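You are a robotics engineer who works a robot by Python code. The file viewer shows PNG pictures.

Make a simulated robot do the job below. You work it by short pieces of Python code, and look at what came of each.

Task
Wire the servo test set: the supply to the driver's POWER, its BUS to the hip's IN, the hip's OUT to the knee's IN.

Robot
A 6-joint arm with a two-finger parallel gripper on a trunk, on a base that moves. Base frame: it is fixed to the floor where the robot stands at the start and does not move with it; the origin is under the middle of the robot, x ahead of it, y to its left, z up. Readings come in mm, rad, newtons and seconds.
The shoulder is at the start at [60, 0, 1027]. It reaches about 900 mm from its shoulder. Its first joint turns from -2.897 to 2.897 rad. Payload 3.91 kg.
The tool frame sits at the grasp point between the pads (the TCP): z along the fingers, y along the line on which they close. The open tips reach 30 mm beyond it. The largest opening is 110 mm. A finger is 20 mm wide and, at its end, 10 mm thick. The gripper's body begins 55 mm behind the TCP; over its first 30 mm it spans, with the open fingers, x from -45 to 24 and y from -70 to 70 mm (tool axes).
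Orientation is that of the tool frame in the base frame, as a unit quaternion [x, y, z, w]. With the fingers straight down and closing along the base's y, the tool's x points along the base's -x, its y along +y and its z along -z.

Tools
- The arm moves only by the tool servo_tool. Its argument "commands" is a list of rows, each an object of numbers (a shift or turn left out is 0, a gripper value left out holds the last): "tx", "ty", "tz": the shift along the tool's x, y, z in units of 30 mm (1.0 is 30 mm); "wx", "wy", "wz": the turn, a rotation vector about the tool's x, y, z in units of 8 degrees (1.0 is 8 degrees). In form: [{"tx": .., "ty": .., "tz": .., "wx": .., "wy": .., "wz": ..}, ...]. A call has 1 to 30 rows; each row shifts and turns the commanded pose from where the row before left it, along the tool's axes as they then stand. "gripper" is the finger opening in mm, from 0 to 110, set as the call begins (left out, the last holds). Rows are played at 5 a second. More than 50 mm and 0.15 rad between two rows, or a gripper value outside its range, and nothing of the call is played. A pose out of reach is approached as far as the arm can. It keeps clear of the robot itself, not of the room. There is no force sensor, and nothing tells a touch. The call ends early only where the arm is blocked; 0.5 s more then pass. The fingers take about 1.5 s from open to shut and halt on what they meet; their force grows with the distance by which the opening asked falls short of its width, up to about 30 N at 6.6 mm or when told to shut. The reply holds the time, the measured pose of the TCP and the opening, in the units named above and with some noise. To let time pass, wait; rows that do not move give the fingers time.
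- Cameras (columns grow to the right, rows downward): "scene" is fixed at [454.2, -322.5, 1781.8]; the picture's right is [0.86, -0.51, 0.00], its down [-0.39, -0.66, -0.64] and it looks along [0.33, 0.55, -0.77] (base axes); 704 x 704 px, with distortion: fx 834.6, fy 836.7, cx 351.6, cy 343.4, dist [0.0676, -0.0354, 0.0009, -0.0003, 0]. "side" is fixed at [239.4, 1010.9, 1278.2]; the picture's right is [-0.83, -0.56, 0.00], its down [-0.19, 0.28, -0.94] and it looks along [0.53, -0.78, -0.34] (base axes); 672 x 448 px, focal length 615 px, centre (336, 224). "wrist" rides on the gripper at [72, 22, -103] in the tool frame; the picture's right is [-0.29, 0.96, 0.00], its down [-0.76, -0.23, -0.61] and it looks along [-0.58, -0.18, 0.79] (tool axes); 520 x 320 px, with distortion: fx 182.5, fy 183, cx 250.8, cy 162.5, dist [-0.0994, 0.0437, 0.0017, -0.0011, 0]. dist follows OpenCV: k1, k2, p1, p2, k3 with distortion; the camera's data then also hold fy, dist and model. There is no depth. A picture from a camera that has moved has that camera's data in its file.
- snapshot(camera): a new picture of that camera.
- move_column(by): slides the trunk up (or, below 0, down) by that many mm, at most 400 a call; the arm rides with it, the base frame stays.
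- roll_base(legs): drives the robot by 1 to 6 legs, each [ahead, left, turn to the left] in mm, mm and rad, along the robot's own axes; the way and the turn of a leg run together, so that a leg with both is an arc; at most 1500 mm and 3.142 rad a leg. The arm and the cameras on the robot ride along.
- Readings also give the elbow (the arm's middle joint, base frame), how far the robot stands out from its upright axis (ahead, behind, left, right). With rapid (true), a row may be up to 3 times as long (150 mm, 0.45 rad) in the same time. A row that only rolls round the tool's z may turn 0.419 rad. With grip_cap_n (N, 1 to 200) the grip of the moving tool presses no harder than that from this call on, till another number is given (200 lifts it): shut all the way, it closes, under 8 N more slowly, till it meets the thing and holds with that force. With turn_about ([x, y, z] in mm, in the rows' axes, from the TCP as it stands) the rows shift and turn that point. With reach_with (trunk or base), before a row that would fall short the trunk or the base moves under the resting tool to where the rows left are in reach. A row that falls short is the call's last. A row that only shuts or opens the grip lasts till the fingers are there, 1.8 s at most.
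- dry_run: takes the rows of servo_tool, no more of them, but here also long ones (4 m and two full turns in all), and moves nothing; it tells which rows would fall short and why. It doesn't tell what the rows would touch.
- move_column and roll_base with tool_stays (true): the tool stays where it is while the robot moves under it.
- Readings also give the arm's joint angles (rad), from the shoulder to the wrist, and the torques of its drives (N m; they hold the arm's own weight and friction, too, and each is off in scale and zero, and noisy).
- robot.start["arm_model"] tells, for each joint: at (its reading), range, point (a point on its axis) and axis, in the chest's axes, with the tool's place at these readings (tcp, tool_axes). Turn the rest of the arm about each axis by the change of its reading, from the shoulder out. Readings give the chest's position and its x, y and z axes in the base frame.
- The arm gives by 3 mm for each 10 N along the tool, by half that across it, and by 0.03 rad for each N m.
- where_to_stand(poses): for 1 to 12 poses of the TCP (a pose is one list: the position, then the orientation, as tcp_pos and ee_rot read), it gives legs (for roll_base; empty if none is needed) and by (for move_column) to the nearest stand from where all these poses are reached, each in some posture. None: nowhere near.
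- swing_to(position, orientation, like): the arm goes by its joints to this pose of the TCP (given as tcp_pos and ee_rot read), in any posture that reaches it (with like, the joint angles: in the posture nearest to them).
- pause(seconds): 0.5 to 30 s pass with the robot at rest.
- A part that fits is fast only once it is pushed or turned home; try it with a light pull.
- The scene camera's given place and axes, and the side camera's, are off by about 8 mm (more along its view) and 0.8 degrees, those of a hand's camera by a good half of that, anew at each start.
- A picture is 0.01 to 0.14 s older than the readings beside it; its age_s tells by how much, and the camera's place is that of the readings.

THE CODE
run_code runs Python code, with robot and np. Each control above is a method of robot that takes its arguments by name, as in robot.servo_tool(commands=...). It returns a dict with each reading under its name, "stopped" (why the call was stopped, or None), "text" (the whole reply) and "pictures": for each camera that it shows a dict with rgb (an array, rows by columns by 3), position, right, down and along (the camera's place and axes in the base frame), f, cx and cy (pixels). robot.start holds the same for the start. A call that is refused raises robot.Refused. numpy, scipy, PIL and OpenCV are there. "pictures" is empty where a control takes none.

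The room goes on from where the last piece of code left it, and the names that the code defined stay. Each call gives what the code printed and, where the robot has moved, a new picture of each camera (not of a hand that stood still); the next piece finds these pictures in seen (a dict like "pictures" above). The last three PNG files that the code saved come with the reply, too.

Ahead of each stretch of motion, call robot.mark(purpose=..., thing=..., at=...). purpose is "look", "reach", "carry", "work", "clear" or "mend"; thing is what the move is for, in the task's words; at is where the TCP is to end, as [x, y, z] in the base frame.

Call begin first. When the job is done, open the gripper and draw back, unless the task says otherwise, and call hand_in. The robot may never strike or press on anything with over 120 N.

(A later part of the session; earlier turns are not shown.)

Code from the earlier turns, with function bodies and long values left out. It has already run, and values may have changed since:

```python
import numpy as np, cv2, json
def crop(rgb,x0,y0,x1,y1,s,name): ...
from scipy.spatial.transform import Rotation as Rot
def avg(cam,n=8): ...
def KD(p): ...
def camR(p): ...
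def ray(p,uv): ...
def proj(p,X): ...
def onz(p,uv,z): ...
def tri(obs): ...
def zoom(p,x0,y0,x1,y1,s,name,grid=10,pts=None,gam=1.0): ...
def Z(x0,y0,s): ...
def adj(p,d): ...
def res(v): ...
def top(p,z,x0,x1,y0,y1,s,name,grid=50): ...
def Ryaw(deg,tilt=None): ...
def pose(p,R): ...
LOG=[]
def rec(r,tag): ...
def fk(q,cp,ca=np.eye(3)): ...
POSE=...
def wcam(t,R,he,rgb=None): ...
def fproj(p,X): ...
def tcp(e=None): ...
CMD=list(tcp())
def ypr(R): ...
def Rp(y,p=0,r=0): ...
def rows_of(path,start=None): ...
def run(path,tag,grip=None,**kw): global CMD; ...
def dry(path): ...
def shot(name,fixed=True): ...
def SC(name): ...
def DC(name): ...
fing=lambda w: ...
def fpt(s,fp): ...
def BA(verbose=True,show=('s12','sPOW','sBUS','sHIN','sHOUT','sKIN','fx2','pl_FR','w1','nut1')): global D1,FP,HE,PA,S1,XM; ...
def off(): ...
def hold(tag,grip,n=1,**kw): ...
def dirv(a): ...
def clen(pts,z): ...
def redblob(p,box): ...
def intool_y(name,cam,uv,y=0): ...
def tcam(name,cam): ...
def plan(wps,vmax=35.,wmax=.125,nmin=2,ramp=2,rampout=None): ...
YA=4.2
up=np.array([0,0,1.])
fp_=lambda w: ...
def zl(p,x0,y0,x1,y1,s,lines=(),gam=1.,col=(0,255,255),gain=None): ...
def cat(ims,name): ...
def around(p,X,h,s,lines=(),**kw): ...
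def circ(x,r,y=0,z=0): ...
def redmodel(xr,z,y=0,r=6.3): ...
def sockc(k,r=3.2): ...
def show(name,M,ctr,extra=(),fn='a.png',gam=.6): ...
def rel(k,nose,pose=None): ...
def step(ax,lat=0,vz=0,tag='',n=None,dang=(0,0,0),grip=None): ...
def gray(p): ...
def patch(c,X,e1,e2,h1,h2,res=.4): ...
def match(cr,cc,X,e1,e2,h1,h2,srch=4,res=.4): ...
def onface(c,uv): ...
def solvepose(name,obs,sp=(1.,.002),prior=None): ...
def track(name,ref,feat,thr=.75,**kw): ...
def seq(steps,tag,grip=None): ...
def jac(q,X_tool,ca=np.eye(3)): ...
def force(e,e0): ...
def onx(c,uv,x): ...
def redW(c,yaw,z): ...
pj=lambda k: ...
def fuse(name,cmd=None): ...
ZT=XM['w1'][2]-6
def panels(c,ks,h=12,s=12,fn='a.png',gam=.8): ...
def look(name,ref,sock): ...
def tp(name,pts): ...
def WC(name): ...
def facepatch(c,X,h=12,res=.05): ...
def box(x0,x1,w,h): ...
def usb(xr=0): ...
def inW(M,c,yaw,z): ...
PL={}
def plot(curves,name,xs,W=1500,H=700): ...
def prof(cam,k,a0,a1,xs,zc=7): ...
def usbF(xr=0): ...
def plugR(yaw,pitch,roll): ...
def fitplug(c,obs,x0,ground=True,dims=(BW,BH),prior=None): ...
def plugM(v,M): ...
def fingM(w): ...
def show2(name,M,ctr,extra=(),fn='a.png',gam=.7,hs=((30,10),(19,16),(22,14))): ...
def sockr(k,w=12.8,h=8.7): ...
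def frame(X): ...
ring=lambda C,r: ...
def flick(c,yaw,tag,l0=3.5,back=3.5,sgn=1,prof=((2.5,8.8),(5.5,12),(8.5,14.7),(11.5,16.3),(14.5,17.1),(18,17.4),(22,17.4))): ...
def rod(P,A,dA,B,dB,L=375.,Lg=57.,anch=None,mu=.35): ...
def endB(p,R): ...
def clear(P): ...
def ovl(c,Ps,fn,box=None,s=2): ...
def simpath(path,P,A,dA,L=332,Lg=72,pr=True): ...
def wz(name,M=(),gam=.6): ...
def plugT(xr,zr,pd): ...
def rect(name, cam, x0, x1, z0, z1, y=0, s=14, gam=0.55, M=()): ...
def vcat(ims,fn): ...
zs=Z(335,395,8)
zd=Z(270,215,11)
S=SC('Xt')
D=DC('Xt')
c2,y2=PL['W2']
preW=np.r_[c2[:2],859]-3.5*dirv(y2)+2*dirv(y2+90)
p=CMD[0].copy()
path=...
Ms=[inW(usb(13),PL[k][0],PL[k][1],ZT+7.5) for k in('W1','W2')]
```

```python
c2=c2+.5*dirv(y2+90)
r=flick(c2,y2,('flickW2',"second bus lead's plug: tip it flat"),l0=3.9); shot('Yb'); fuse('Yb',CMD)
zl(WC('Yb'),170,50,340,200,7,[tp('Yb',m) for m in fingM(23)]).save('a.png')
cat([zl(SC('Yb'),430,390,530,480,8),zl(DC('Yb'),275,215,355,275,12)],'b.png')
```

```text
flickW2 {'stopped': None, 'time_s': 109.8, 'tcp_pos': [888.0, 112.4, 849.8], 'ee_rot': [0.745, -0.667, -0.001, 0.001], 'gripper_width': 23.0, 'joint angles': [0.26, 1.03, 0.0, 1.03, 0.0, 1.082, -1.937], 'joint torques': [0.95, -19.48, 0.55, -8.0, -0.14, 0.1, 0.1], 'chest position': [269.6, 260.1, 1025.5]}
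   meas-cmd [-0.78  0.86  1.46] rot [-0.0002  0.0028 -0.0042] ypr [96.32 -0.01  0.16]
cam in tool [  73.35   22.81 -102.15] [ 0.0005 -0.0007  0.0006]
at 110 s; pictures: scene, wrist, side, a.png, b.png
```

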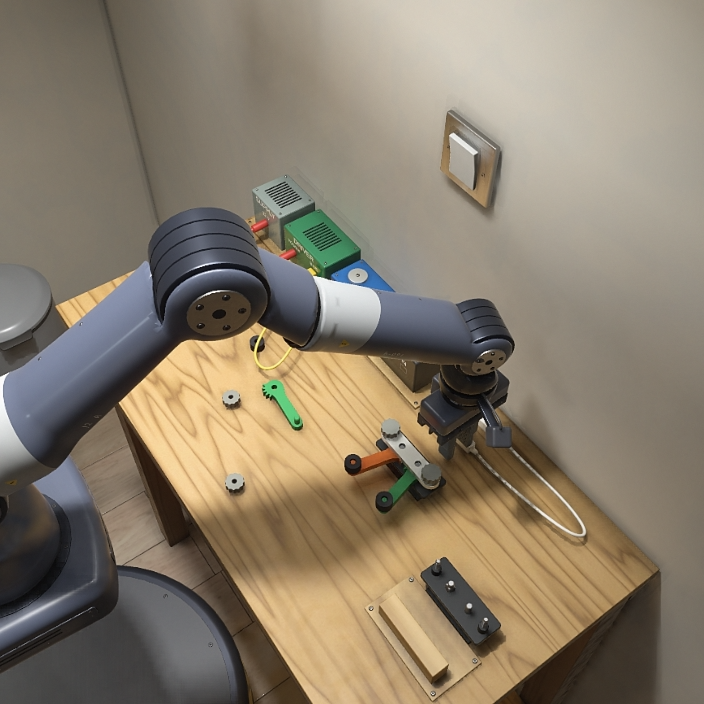

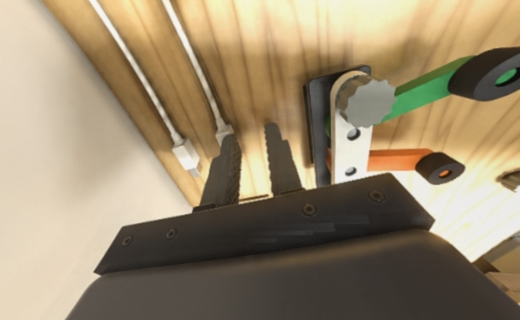

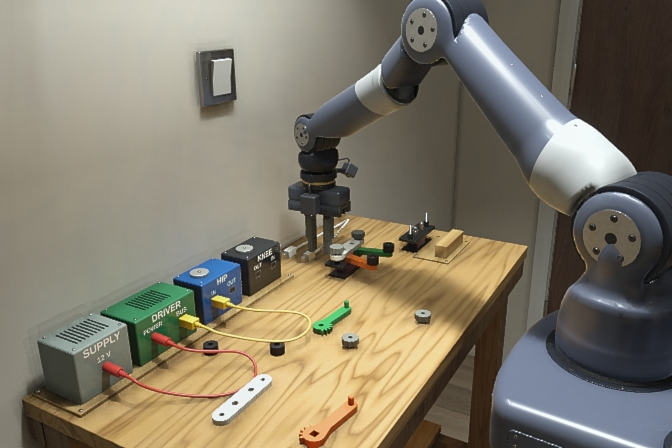

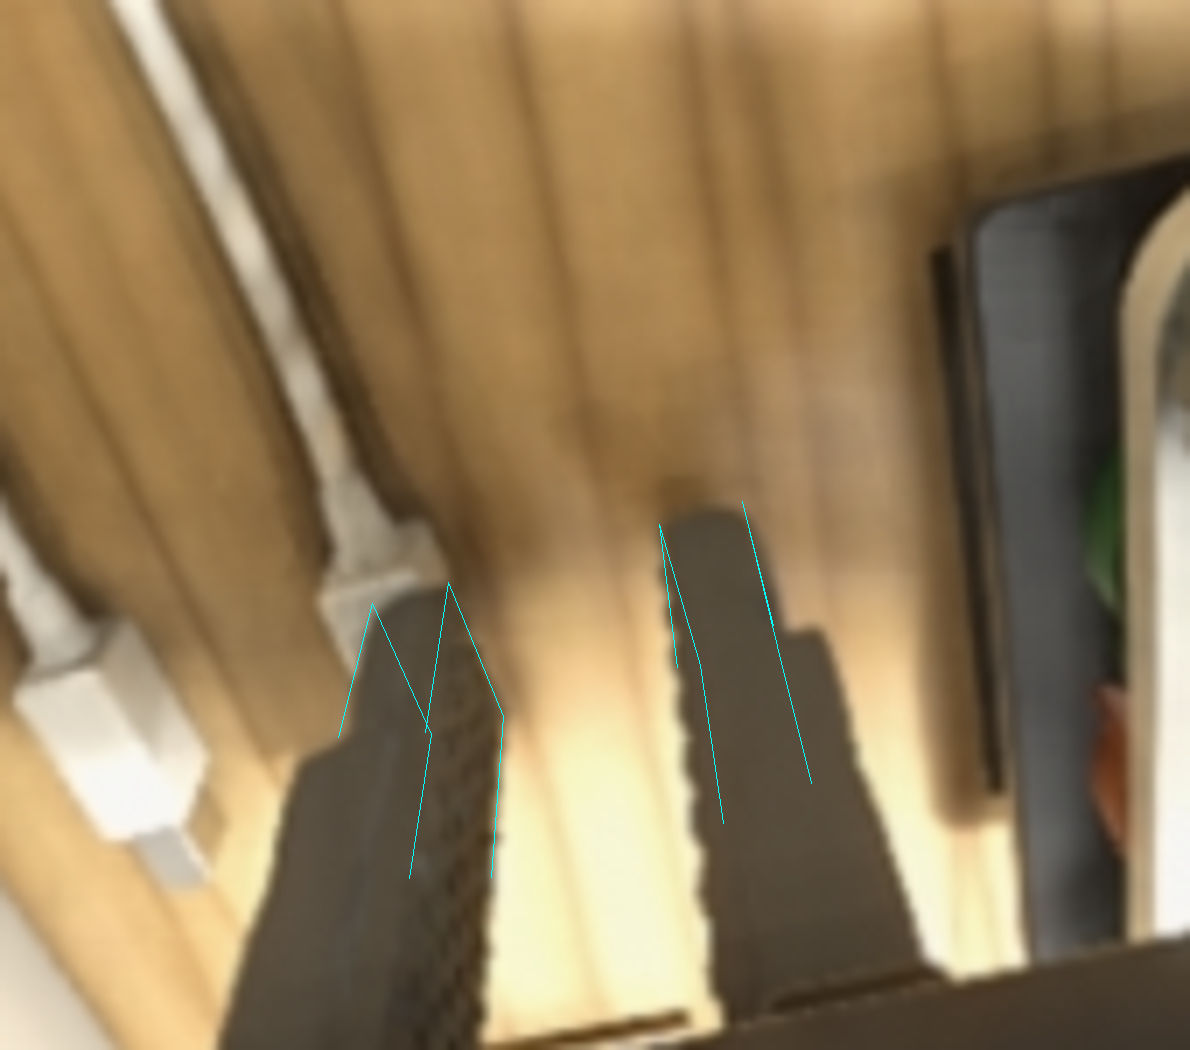

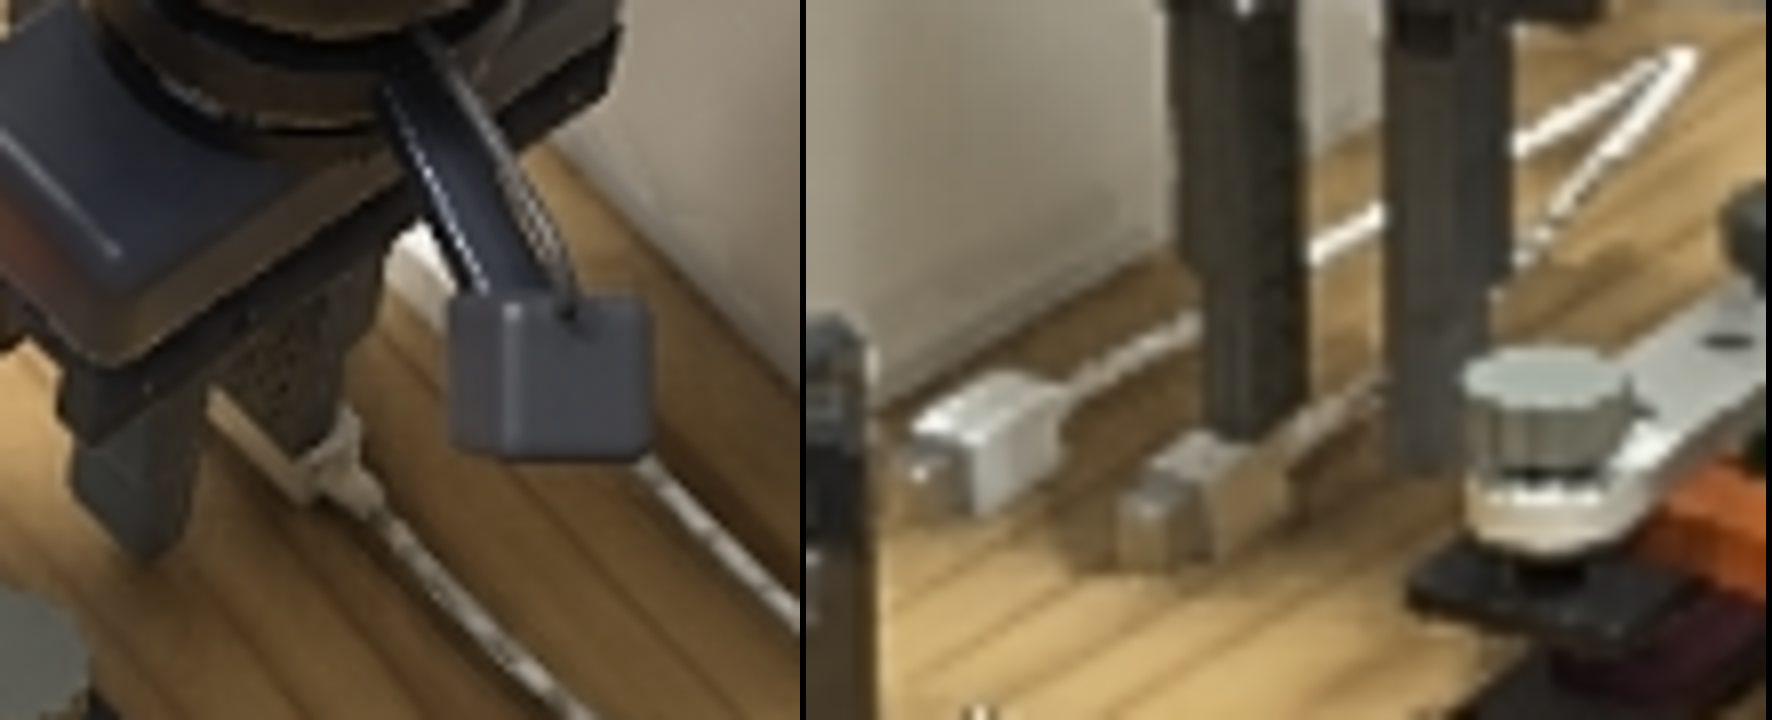

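```python
def ovp(name,v,fn='a.png',w=23,dims=None):
    M=plugM(v,usb(13))+[tp(name,m) for m in fingM(w)]
    cat([around(cc,v[:3],*h,M,gam=.7) for cc,h in zip((WC(name),DC(name),SC(name)),((30,10),(19,16),(22,14)))],fn)
ovp('Yb',np.array([911,117,ZT+7.5,98,0,0]))
cat([around(cc,np.array([911,117,ZT+7.5]),*h,[],gam=.7) for cc,h in zip((WC('Yb'),DC('Yb'),SC('Yb')),((30,10),(19,16),(22,14)))],'b.png')
```

```text
at 110 s; pictures: a.png, b.png
```

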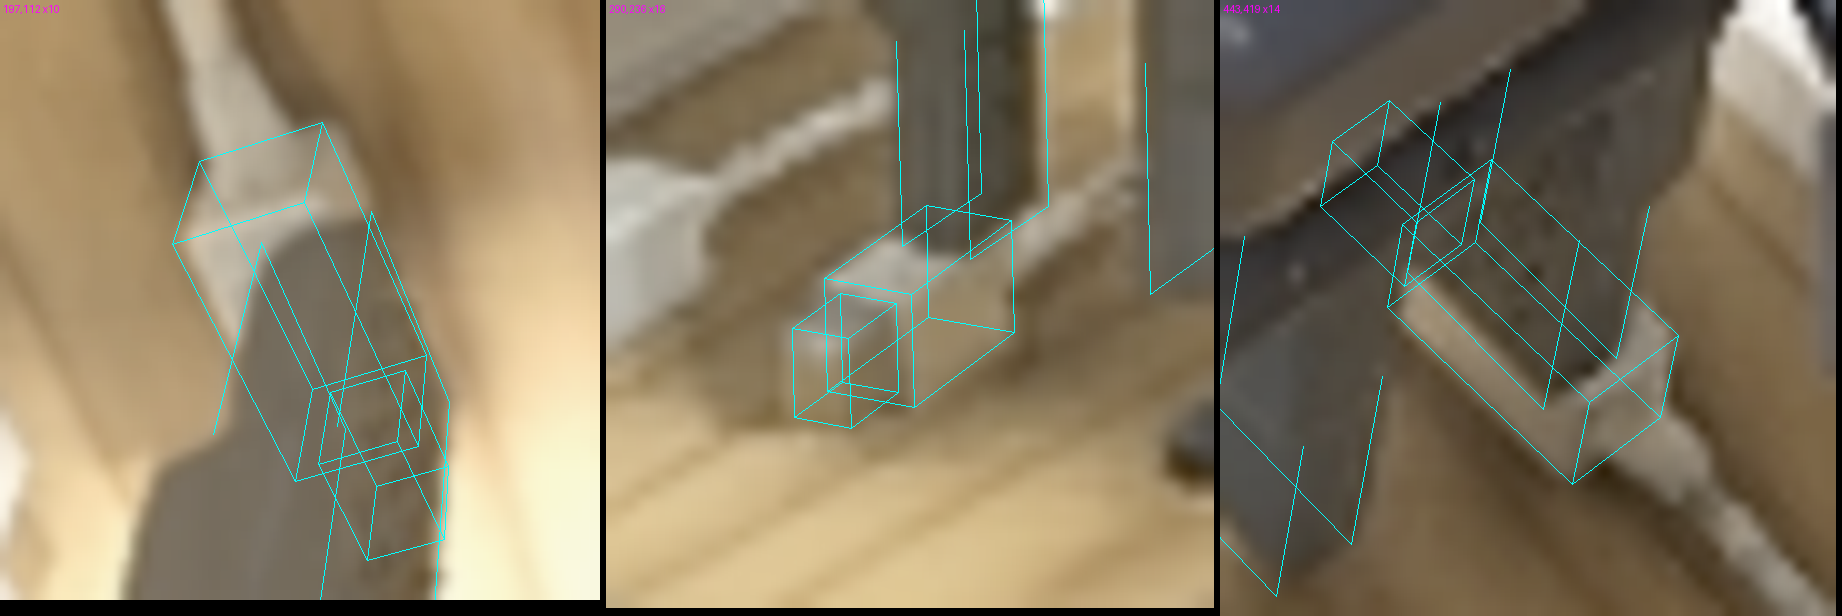

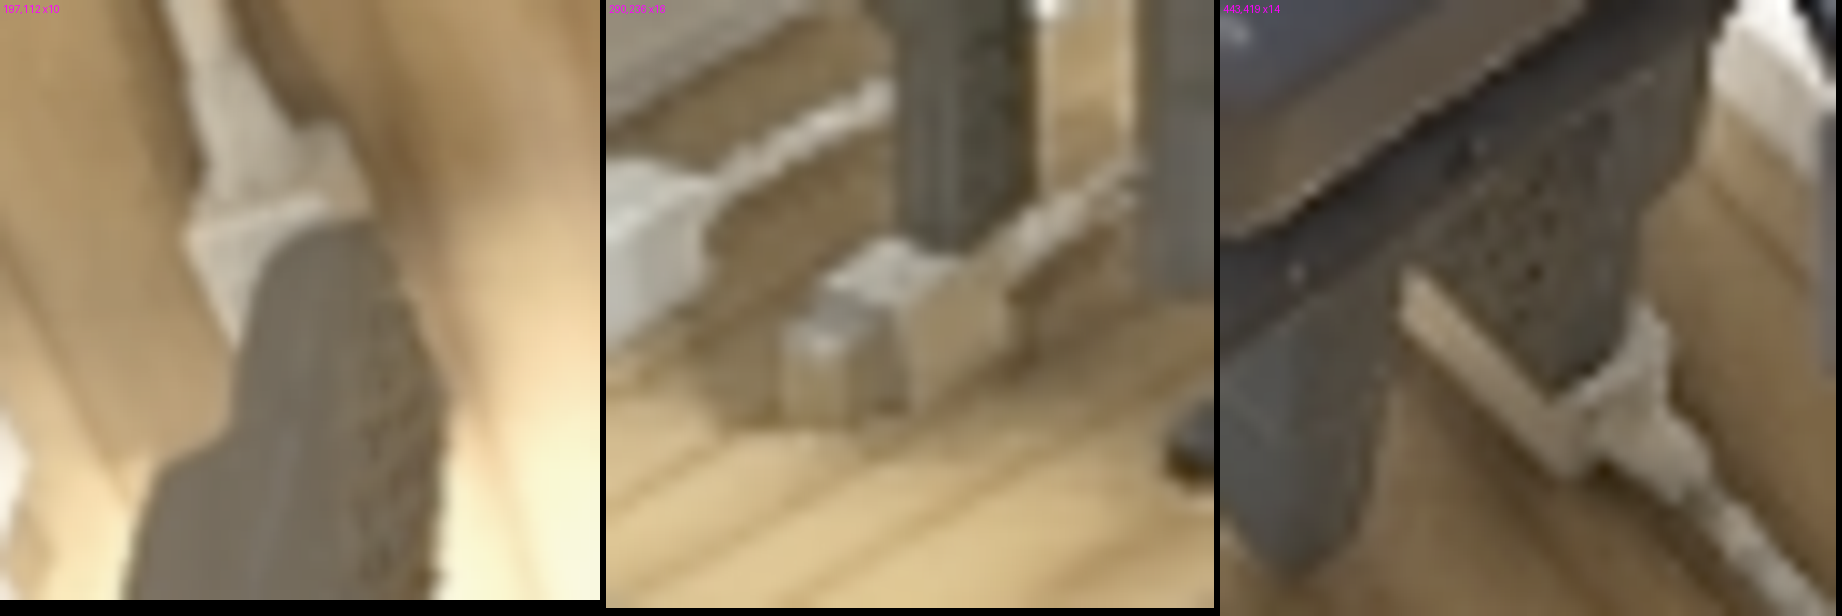

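```python
zw=Z(197,112,10); zd=Z(290,236,16); zs=Z(443,419,14); W,D,S=WC('Yb'),DC('Yb'),SC('Yb')
obs=[(W,[-13,-6,7.5],zw(186,238)),(W,[-13,6,7.5],zw(323,203)),(W,[-13,6,-7.5],zw(336,122)),(D,[13,-6,7.5],zd(818-606,282)),(D,[13,6,7.5],zd(902-606,299)),(D,[13,6,-7.5],zd(912-606,408)),(S,[-13,6,-7.5],zs(1570-1220,480)),(S,[13,6,-7.5],zs(1397-1220,316))]
v=fitplug(None,obs,[910,117,808.4,97,0,0]); ovp('Yb',v)
print(POSE['Yb'][0],CMD[0],FP)
zl(WC('Ya'),215,115,300,160,16,[],gam=.5).save('b.png')
```

```text
[910.78 116.71 808.34  93.64   2.11  -1.03] res [-0.3  0.2 -0.2  0.4 -0.6 -0.7  0.7 -0.4  0.5  0.1 -0.5  0.6 -0.9  1.6 -0.5 -1.5  0.2  1.1]
[887.69127067 111.76422199 849.03123928] [888.77809798 111.53681206 848.34130384] [-0.32781595  0.95206226 -0.24171241  1.51724417]
at 110 s; pictures: a.png, b.png
```

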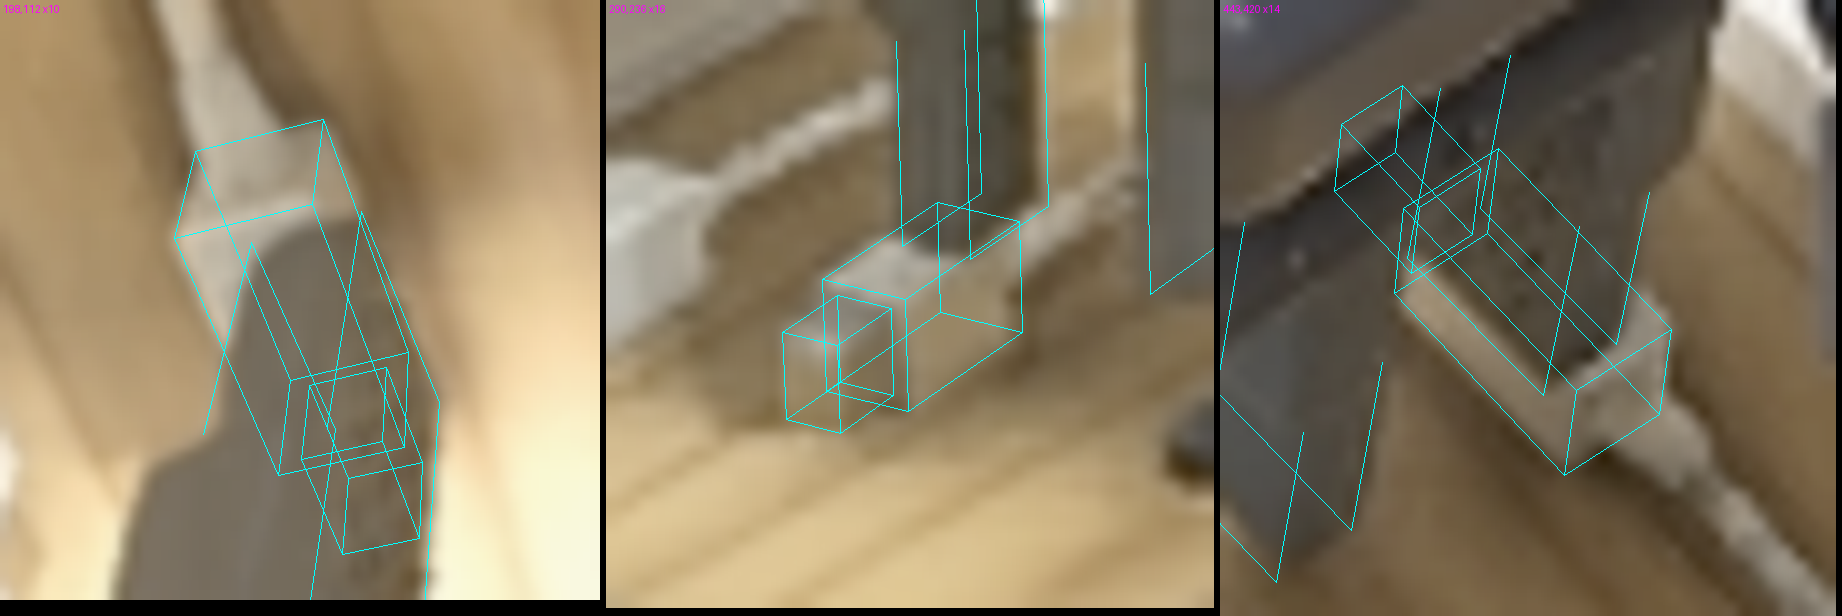

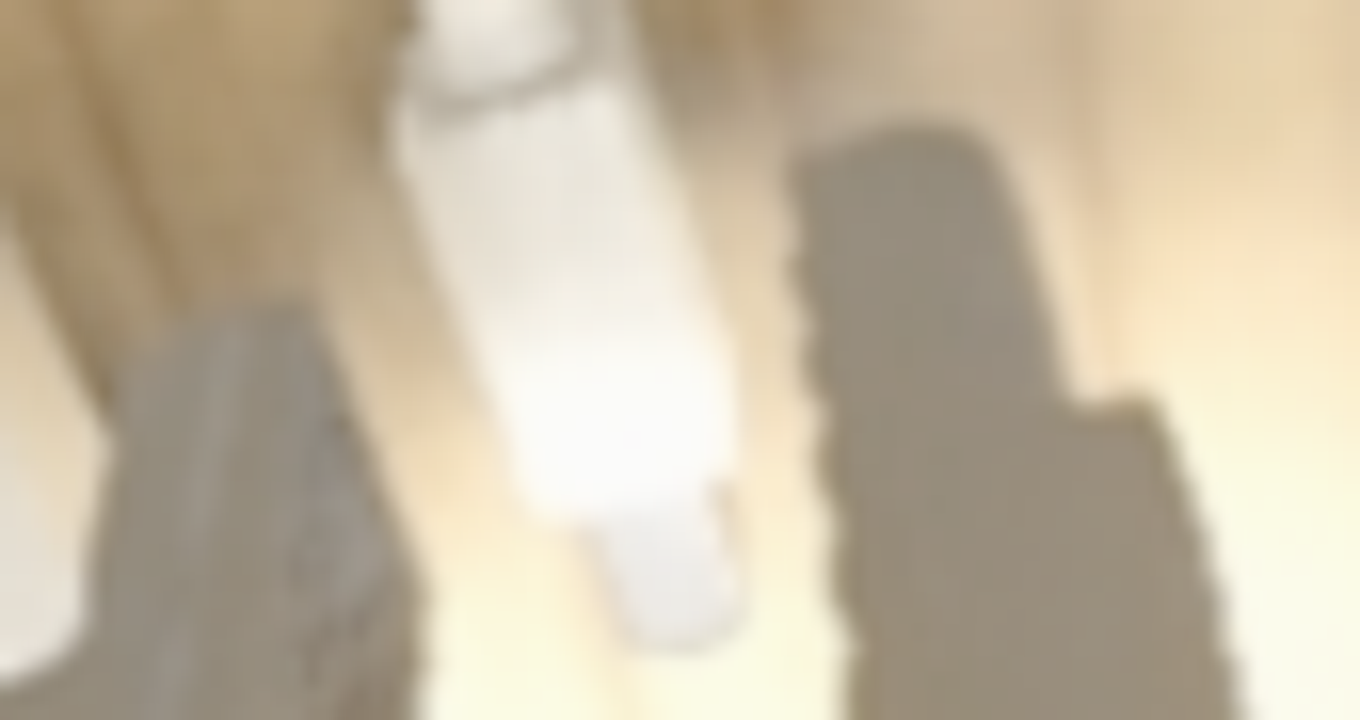

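```python
Wt=wcam(np.zeros(3),Rot.identity(),HE)
for uv in[(95,272),(435,221),(121,227),(391,173),(428,229),(100,276)]:
    o,vv=ray(Wt,uv); print(uv,[(o+vv*(x-o[0])/vv[0]).round(0) for x in(20,24)])
W=WC('Yb')
for uv in[(47,0),(120,108),(170,176)]: print('wall foot',onz(W,uv,ZT).round(0))
L=[tp('Yb',[[x,y,z] for x,y in((24,-58),(24,58),(-24,58),(-24,-58),(24,-58))]) for z in(-55,-85)]
cat([zl(DC('Yb'),270,140,370,270,6,L),zl(SC('Yb'),400,340,540,480,6,L)],'a.png')
```

```text
(95, 272) [array([ 20., -57., -73.]), array([ 24., -51., -75.])]
(435, 221) [array([ 20.,  57., -73.]), array([ 24.,  54., -75.])]
(121, 227) [array([ 20., -59., -54.]), array([ 24., -53., -57.])]
(391, 173) [array([ 20.,  57., -54.]), array([ 24.,  54., -57.])]
(428, 229) [array([ 20.,  54., -75.]), array([ 24.,  51., -77.])]
(100, 276) [array([ 20., -53., -75.]), array([ 24., -48., -77.])]
wall foot [995.   2. 801.]
wall foot [996.  70. 801.]
wall foot [987. 151. 801.]
at 110 s; pictures: a.png
```

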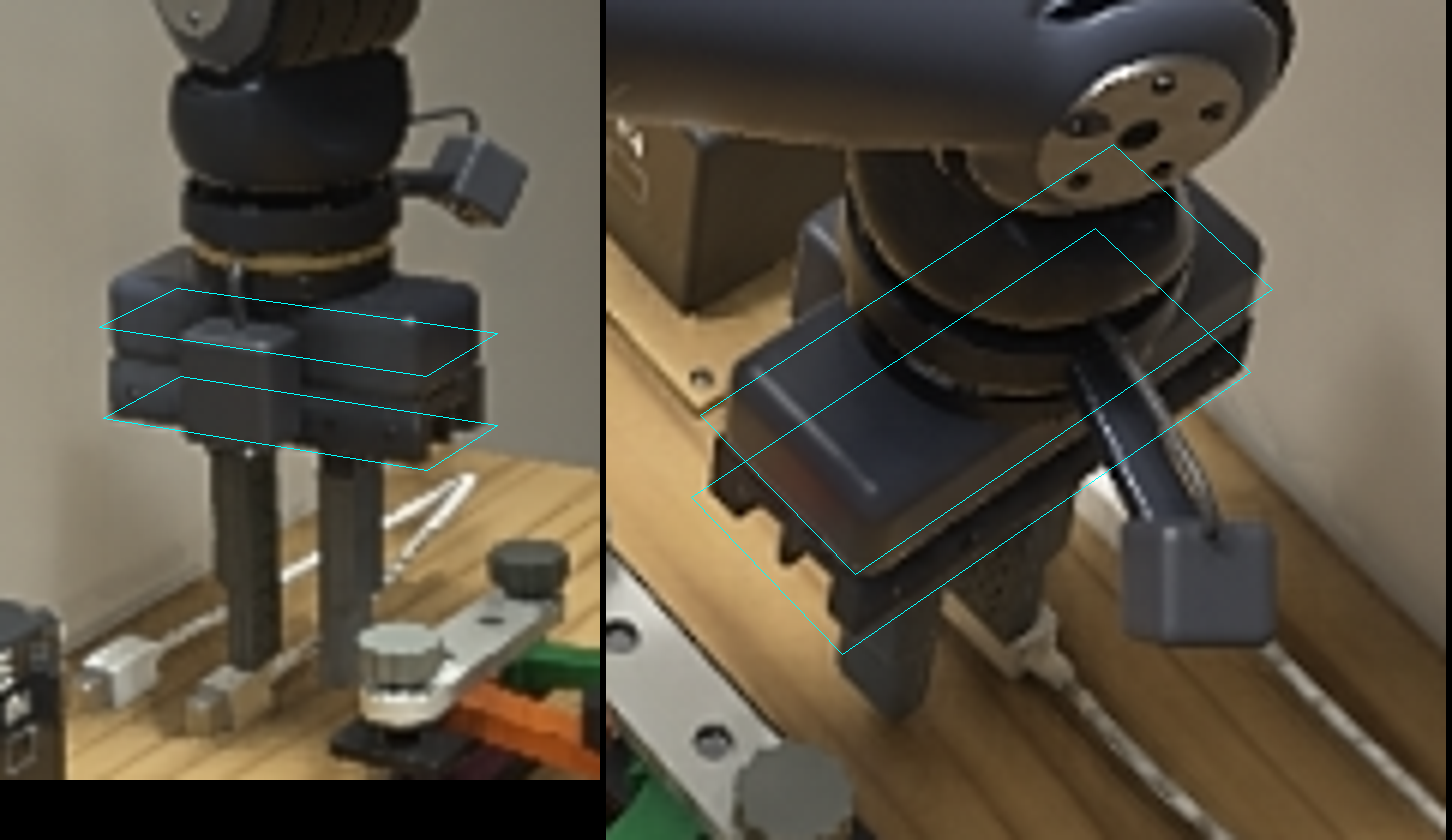

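```python
c2=np.array([910.3,116.7]); yw=95.5; l=dirv(yw+90); dd=dirv(yw)
q=np.r_[c2,ZT+30+19]-3.5*dd-9.2*l
robot.mark(purpose='mend',thing="second bus lead's plug: roll it flat",at=[float(x) for x in q])
path=plan([(CMD[0]+[12,1,2.5],96.2),(q,yw)],vmax=14,ramp=1); print(len(path))
r=run(path,'overW2'); shot('Yc'); fuse('Yc',CMD)
v=np.r_[c2,ZT+7.5,yw,0,0]; ovp('Yc',v)
```

```text
4
overW2 {'stopped': None, 'time_s': 111.0, 'tcp_pos': [919.6, 115.2, 851.4], 'ee_rot': [0.742, -0.67, -0.001, 0.001], 'gripper_width': 23.0, 'joint angles': [0.243, 1.107, 0.0, 0.869, -0.002, 1.168, -1.911], 'joint torques': [1.28, -20.63, 0.32, -8.33, -0.06, 0.1, 0.09], 'chest position': [269.8, 260.1, 1025.5]}
   meas-cmd [-0.19  1.1   1.46] rot [-0.0001  0.0028  0.0059] ypr [95.84 -0.01  0.16]
cam in tool [  73.53   22.28 -101.85] [-0.0003  0.      0.0009]
at 111 s; pictures: scene, wrist, side, a.png
```

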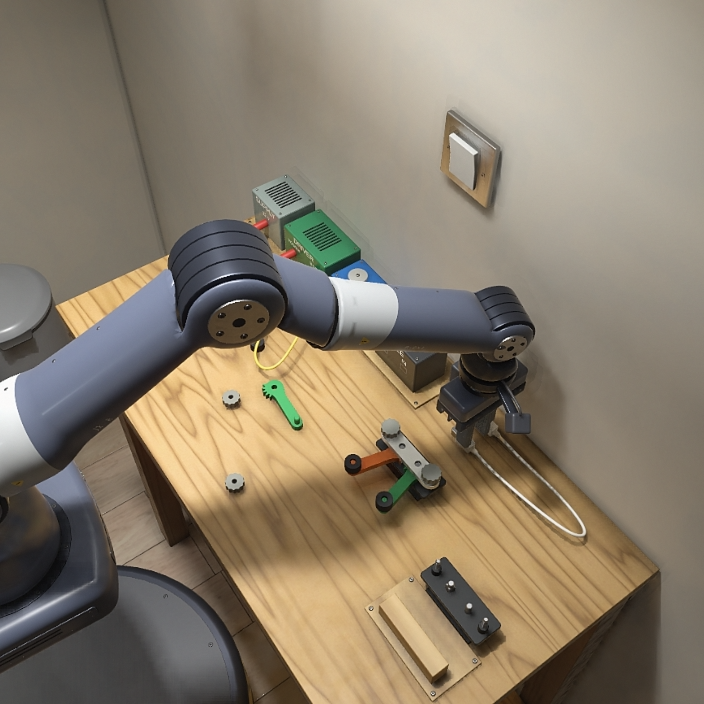

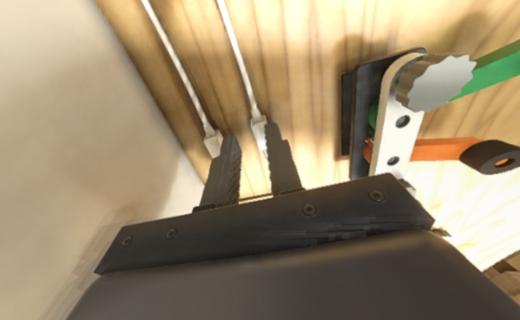

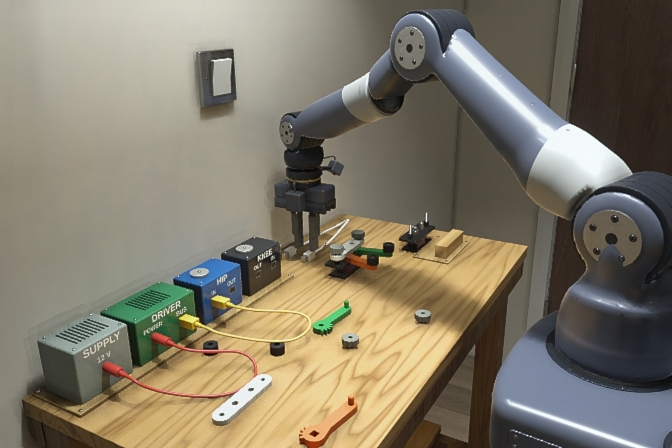

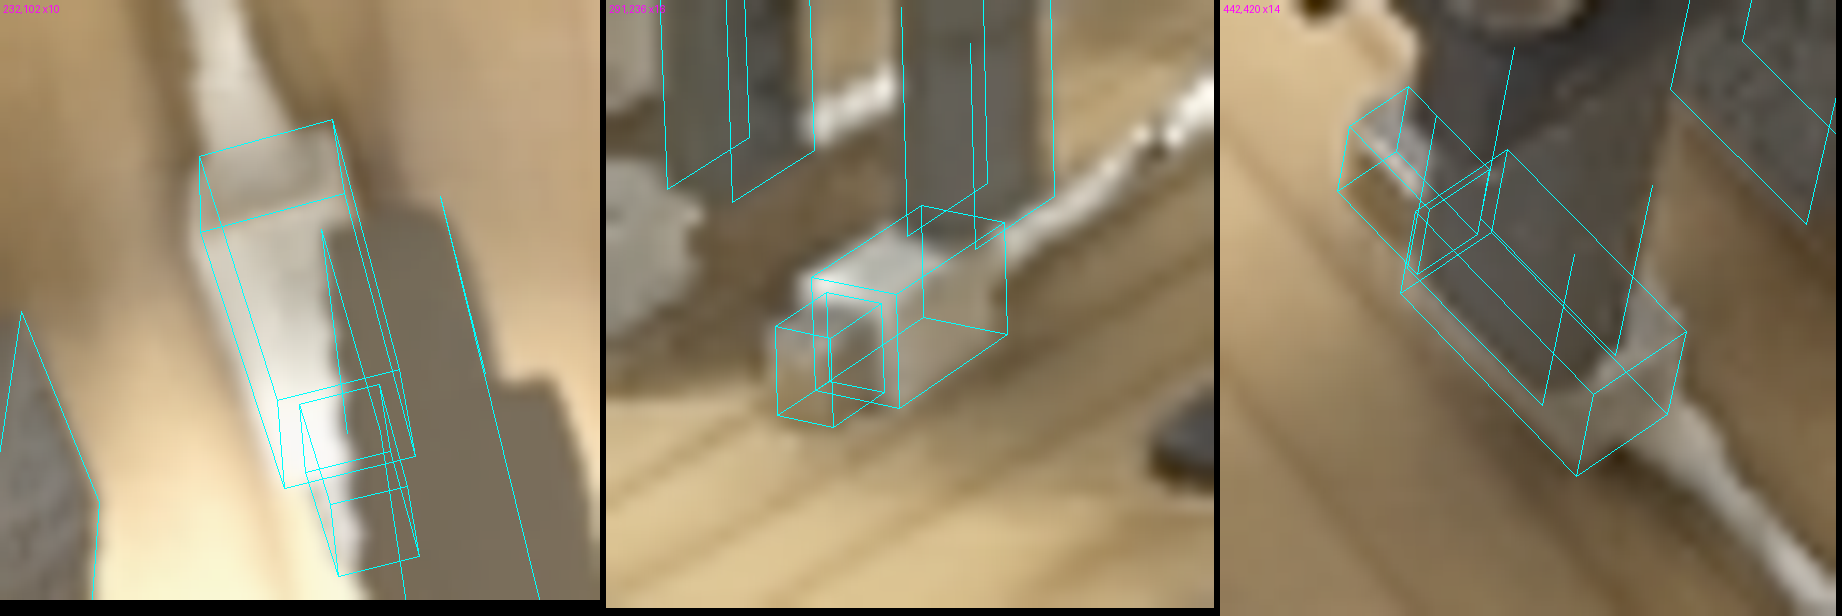

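```python
b=np.r_[CMD[0][:2],ZT+30]; R=CMD[1]; E0=LOG[-1]
prof=[(-1.6,16.5),(-1.6,13),(1,13),(4,12.8),(7,11.7),(9.5,9.8),(11.3,7.2)]
pts=[b+a*l+h*up for a,h in prof]
robot.mark(purpose='work',thing="second bus lead's plug: roll it flat",at=[float(x) for x in pts[-1]])
r=run([(p,R) for p in pts],'rollW2'); shot('Yd'); fuse('Yd',CMD); print(force(LOG[-1],E0))
cc=np.r_[c2,ZT+6]+9*l
cat([around(c_,cc,*h,[],gam=.7) for c_,h in zip((WC('Yd'),DC('Yd'),SC('Yd')),((37,8),(25,12),(25,12)))],'a.png')
```

```text
rollW2 {'stopped': None, 'time_s': 113.0, 'tcp_pos': [906.9, 112.9, 839.8], 'ee_rot': [0.742, -0.67, -0.001, 0.001], 'gripper_width': 23.0, 'joint angles': [0.251, 1.093, 0.0, 0.937, 0.0, 1.114, -1.92], 'joint torques': [0.66, -20.59, 0.36, -8.11, -0.08, 0.02, 0.14], 'chest position': [269.7, 260.1, 1025.5]}
   meas-cmd [-1.65 -0.11  1.66] rot [-0.0001  0.0028  0.0059] ypr [95.84 -0.01  0.16]
cam in tool [  74.08   22.84 -102.15] [-0.0002  0.0004  0.0021]
[ 0.4  0.4 -0.5]
at 114 s; pictures: scene, wrist, side, a.png
```

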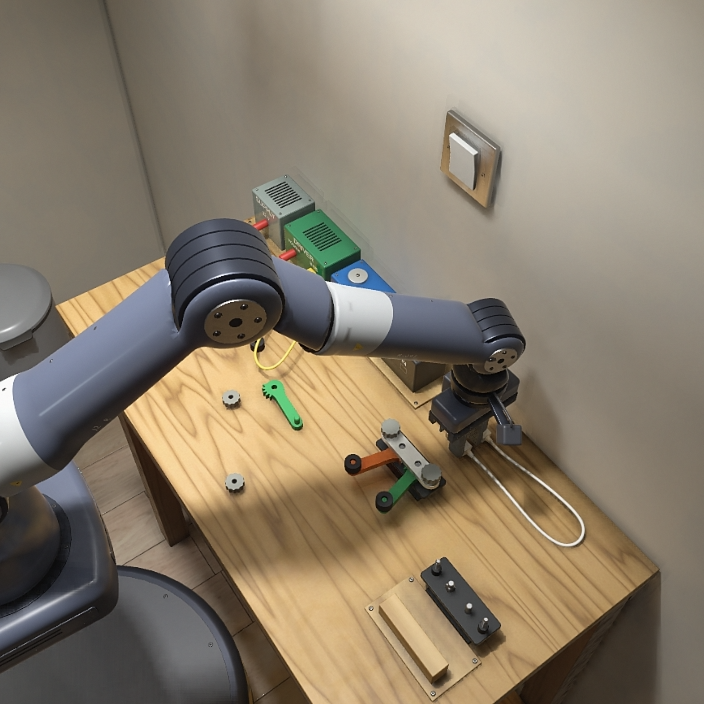

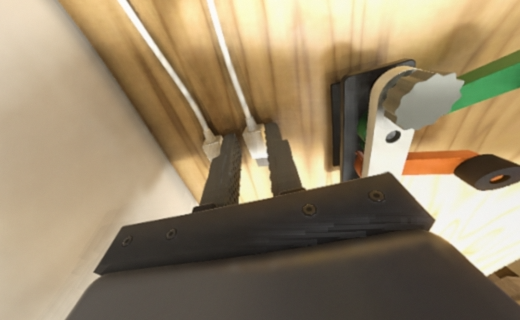

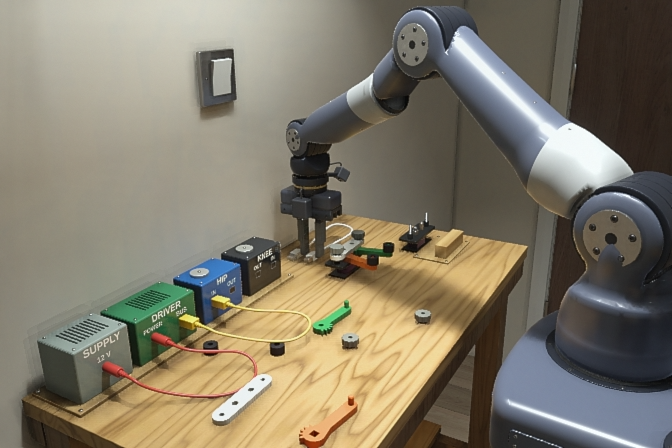

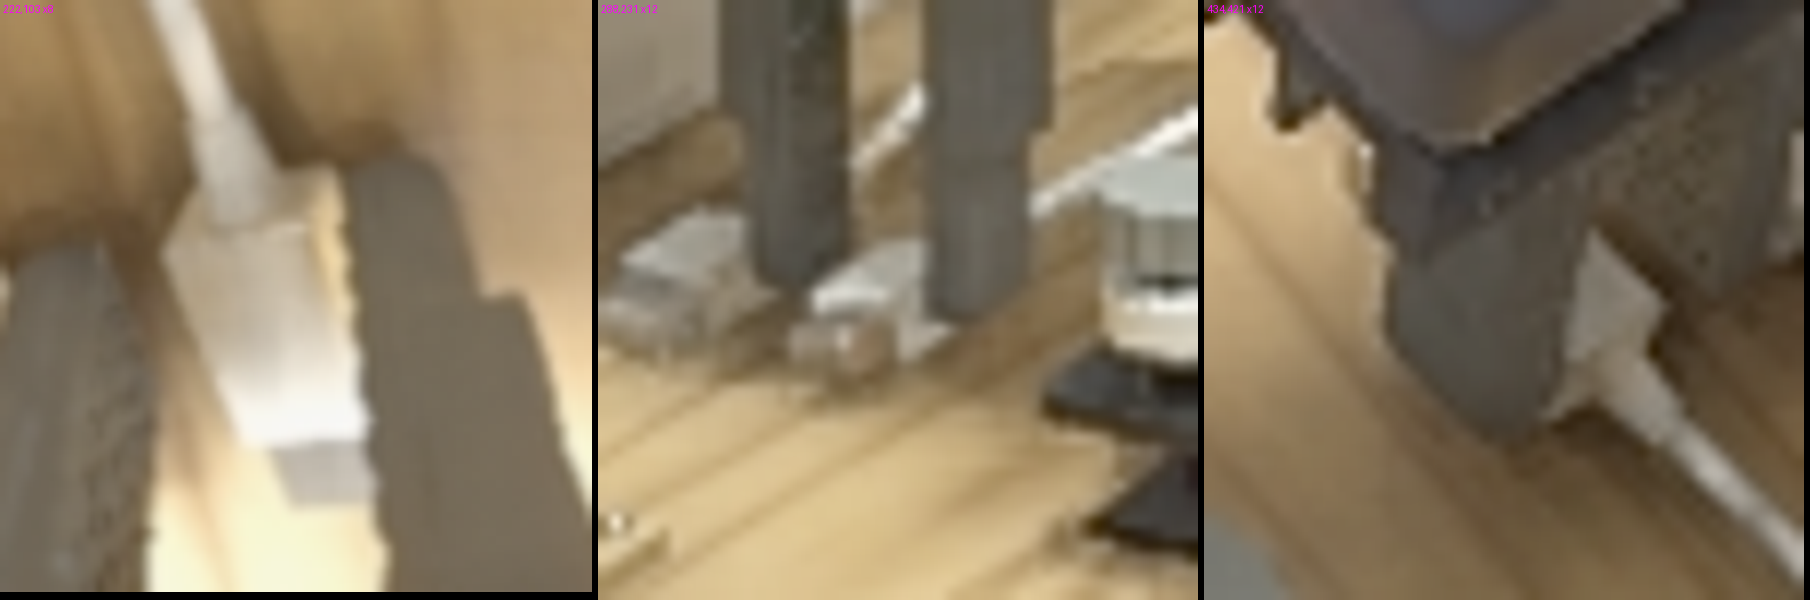

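```python
zw=Z(222,103,8); zd=Z(288,231,12); zs=Z(434,421,12); W,D,S=WC('Yd'),DC('Yd'),SC('Yd')
obs=[(W,[-13,-7.5,6],zw(162,255)),(W,[-13,7.5,6],zw(308,222)),(W,[-13,7.5,-6],zw(330,168)),(W,[13,-7.5,6],zw(245,448)),(D,[13,-7.5,6],zd(815-598,295)),(D,[13,7.5,6],zd(890-598,290)),(D,[13,7.5,-6],zd(905-598,362)),(S,[-13,-7.5,6],zs(1662-1204,308))]
v=fitplug(None,obs,[902,116,808.4,97,0,15],dims=(15,12))
def ovp(name,v,fn='a.png',w=23,mod=usbF,hs=((30,10),(19,16),(22,14))):
    M=plugM(v,mod(13))+[tp(name,m) for m in fingM(w)]
    cat([around(cc,v[:3],*h,M,gam=.7) for cc,h in zip((WC(name),DC(name),SC(name)),hs)],fn)
ovp('Yd',v); t,R=POSE['Yd']; print(R.inv().apply(v[:3]-t), t-CMD[0])
```

```text
[903.15 116.48 808.14  96.95   0.07  13.19] res [ 0.6 -1.4  0.   1.2 -0.3 -1.4  0.1  1.4 -0.6  0.1  0.1  0.2  0.4 -0.3  0.5 -0.8 -0.6  0. ]
[-4.4819455   3.21742289 30.8296993 ] [-1.65495596 -0.66149017  0.82297148]
at 114 s; pictures: a.png
```

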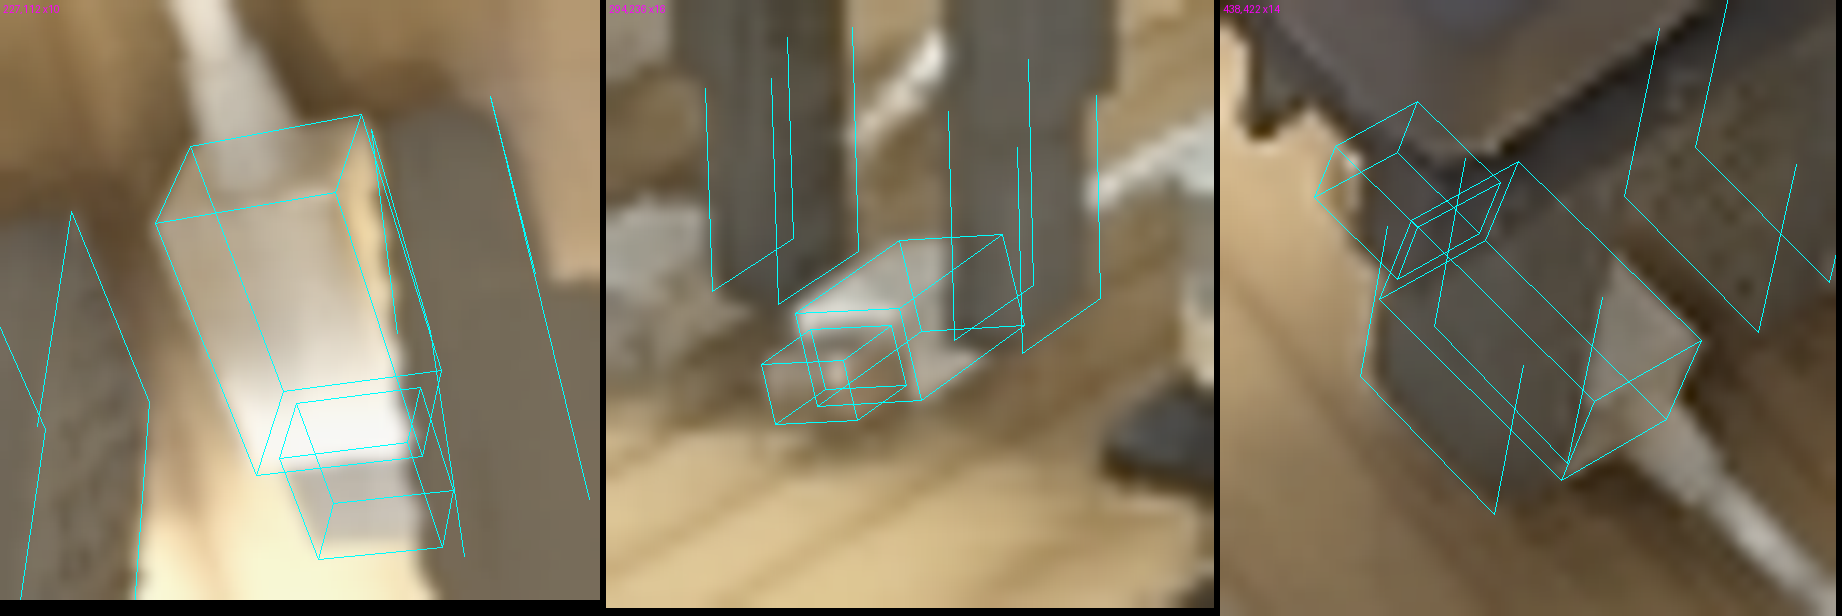

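```python
b=np.r_[CMD[0][:2],ZT+30]; R=CMD[1]; dd=dirv(95.5)
pts=[b+a*l+x*dd+h*up for a,x,h in[(2.0,.3,6.3),(3.3,.6,5.3)]]
robot.mark(purpose='reach',thing="second bus lead's plug",at=[float(x) for x in b+3.3*l+.6*dd+.9*up])
run([(p,R) for p in pts],'centreW2')
pts=[b+3.3*l+.6*dd+h*up for h in(4.2,2.5,1.0)]
run([(p,R) for p in pts],'settleW2',grip=15.0)
hold('gripW2',0); shot('Ye'); fuse('Ye',CMD)
HM=plugT(9,25.8,0); show2('Ye',HM,[-8,0,26])
```

```text
centreW2 {'stopped': None, 'time_s': 115.1, 'tcp_pos': [904.7, 114.3, 836.6], 'ee_rot': [0.742, -0.67, 0.0, 0.0], 'gripper_width': 23.0, 'joint angles': [0.251, 1.089, 0.0, 0.953, 0.0, 1.101, -1.92], 'joint torques': [0.32, -20.51, 0.18, -8.13, -0.09, 0.15, 0.14], 'chest position': [269.7, 260.1, 1025.5]}
   meas-cmd [-0.5   1.    0.36] rot [-0.     -0.      0.0059] ypr [95.84  0.    0.  ]
settleW2 {'stopped': None, 'time_s': 116.1, 'tcp_pos': [903.6, 113.9, 834.3], 'ee_rot': [0.739, -0.674, 0.0, 0.001], 'gripper_width': 15.8, 'joint angles': [0.251, 1.094, 0.0, 0.955, 0.0, 1.094, -1.911], 'joint torques': [1.46, -18.73, 0.25, -6.49, -0.22, 0.12, 0.07], 'chest position': [269.6, 260.2, 1025.6]}
   meas-cmd [-1.6   0.6   2.36] rot [-0.0015  0.0013 -0.0041] ypr [95.27  0.08  0.08]
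gripW2 {'stopped': None, 'time_s': 116.6, 'tcp_pos': [903.5, 113.9, 834.3], 'ee_rot': [0.739, -0.674, 0.0, 0.001], 'gripper_width': 14.7, 'joint angles': [0.251, 1.093, 0.0, 0.955, 0.0, 1.094, -1.911], 'joint torques': [1.74, -18.8, 0.59, -6.89, -0.27, 0.31, 0.12], 'chest position': [269.6, 260.2, 1025.5]}
   meas-cmd [-1.7   0.6   2.36] ypr [95.27  0.08  0.08]
cam in tool [  73.06   22.84 -102.37] [-0.0001 -0.0003 -0.0005]
at 117 s; pictures: scene, wrist, side, a.png
```

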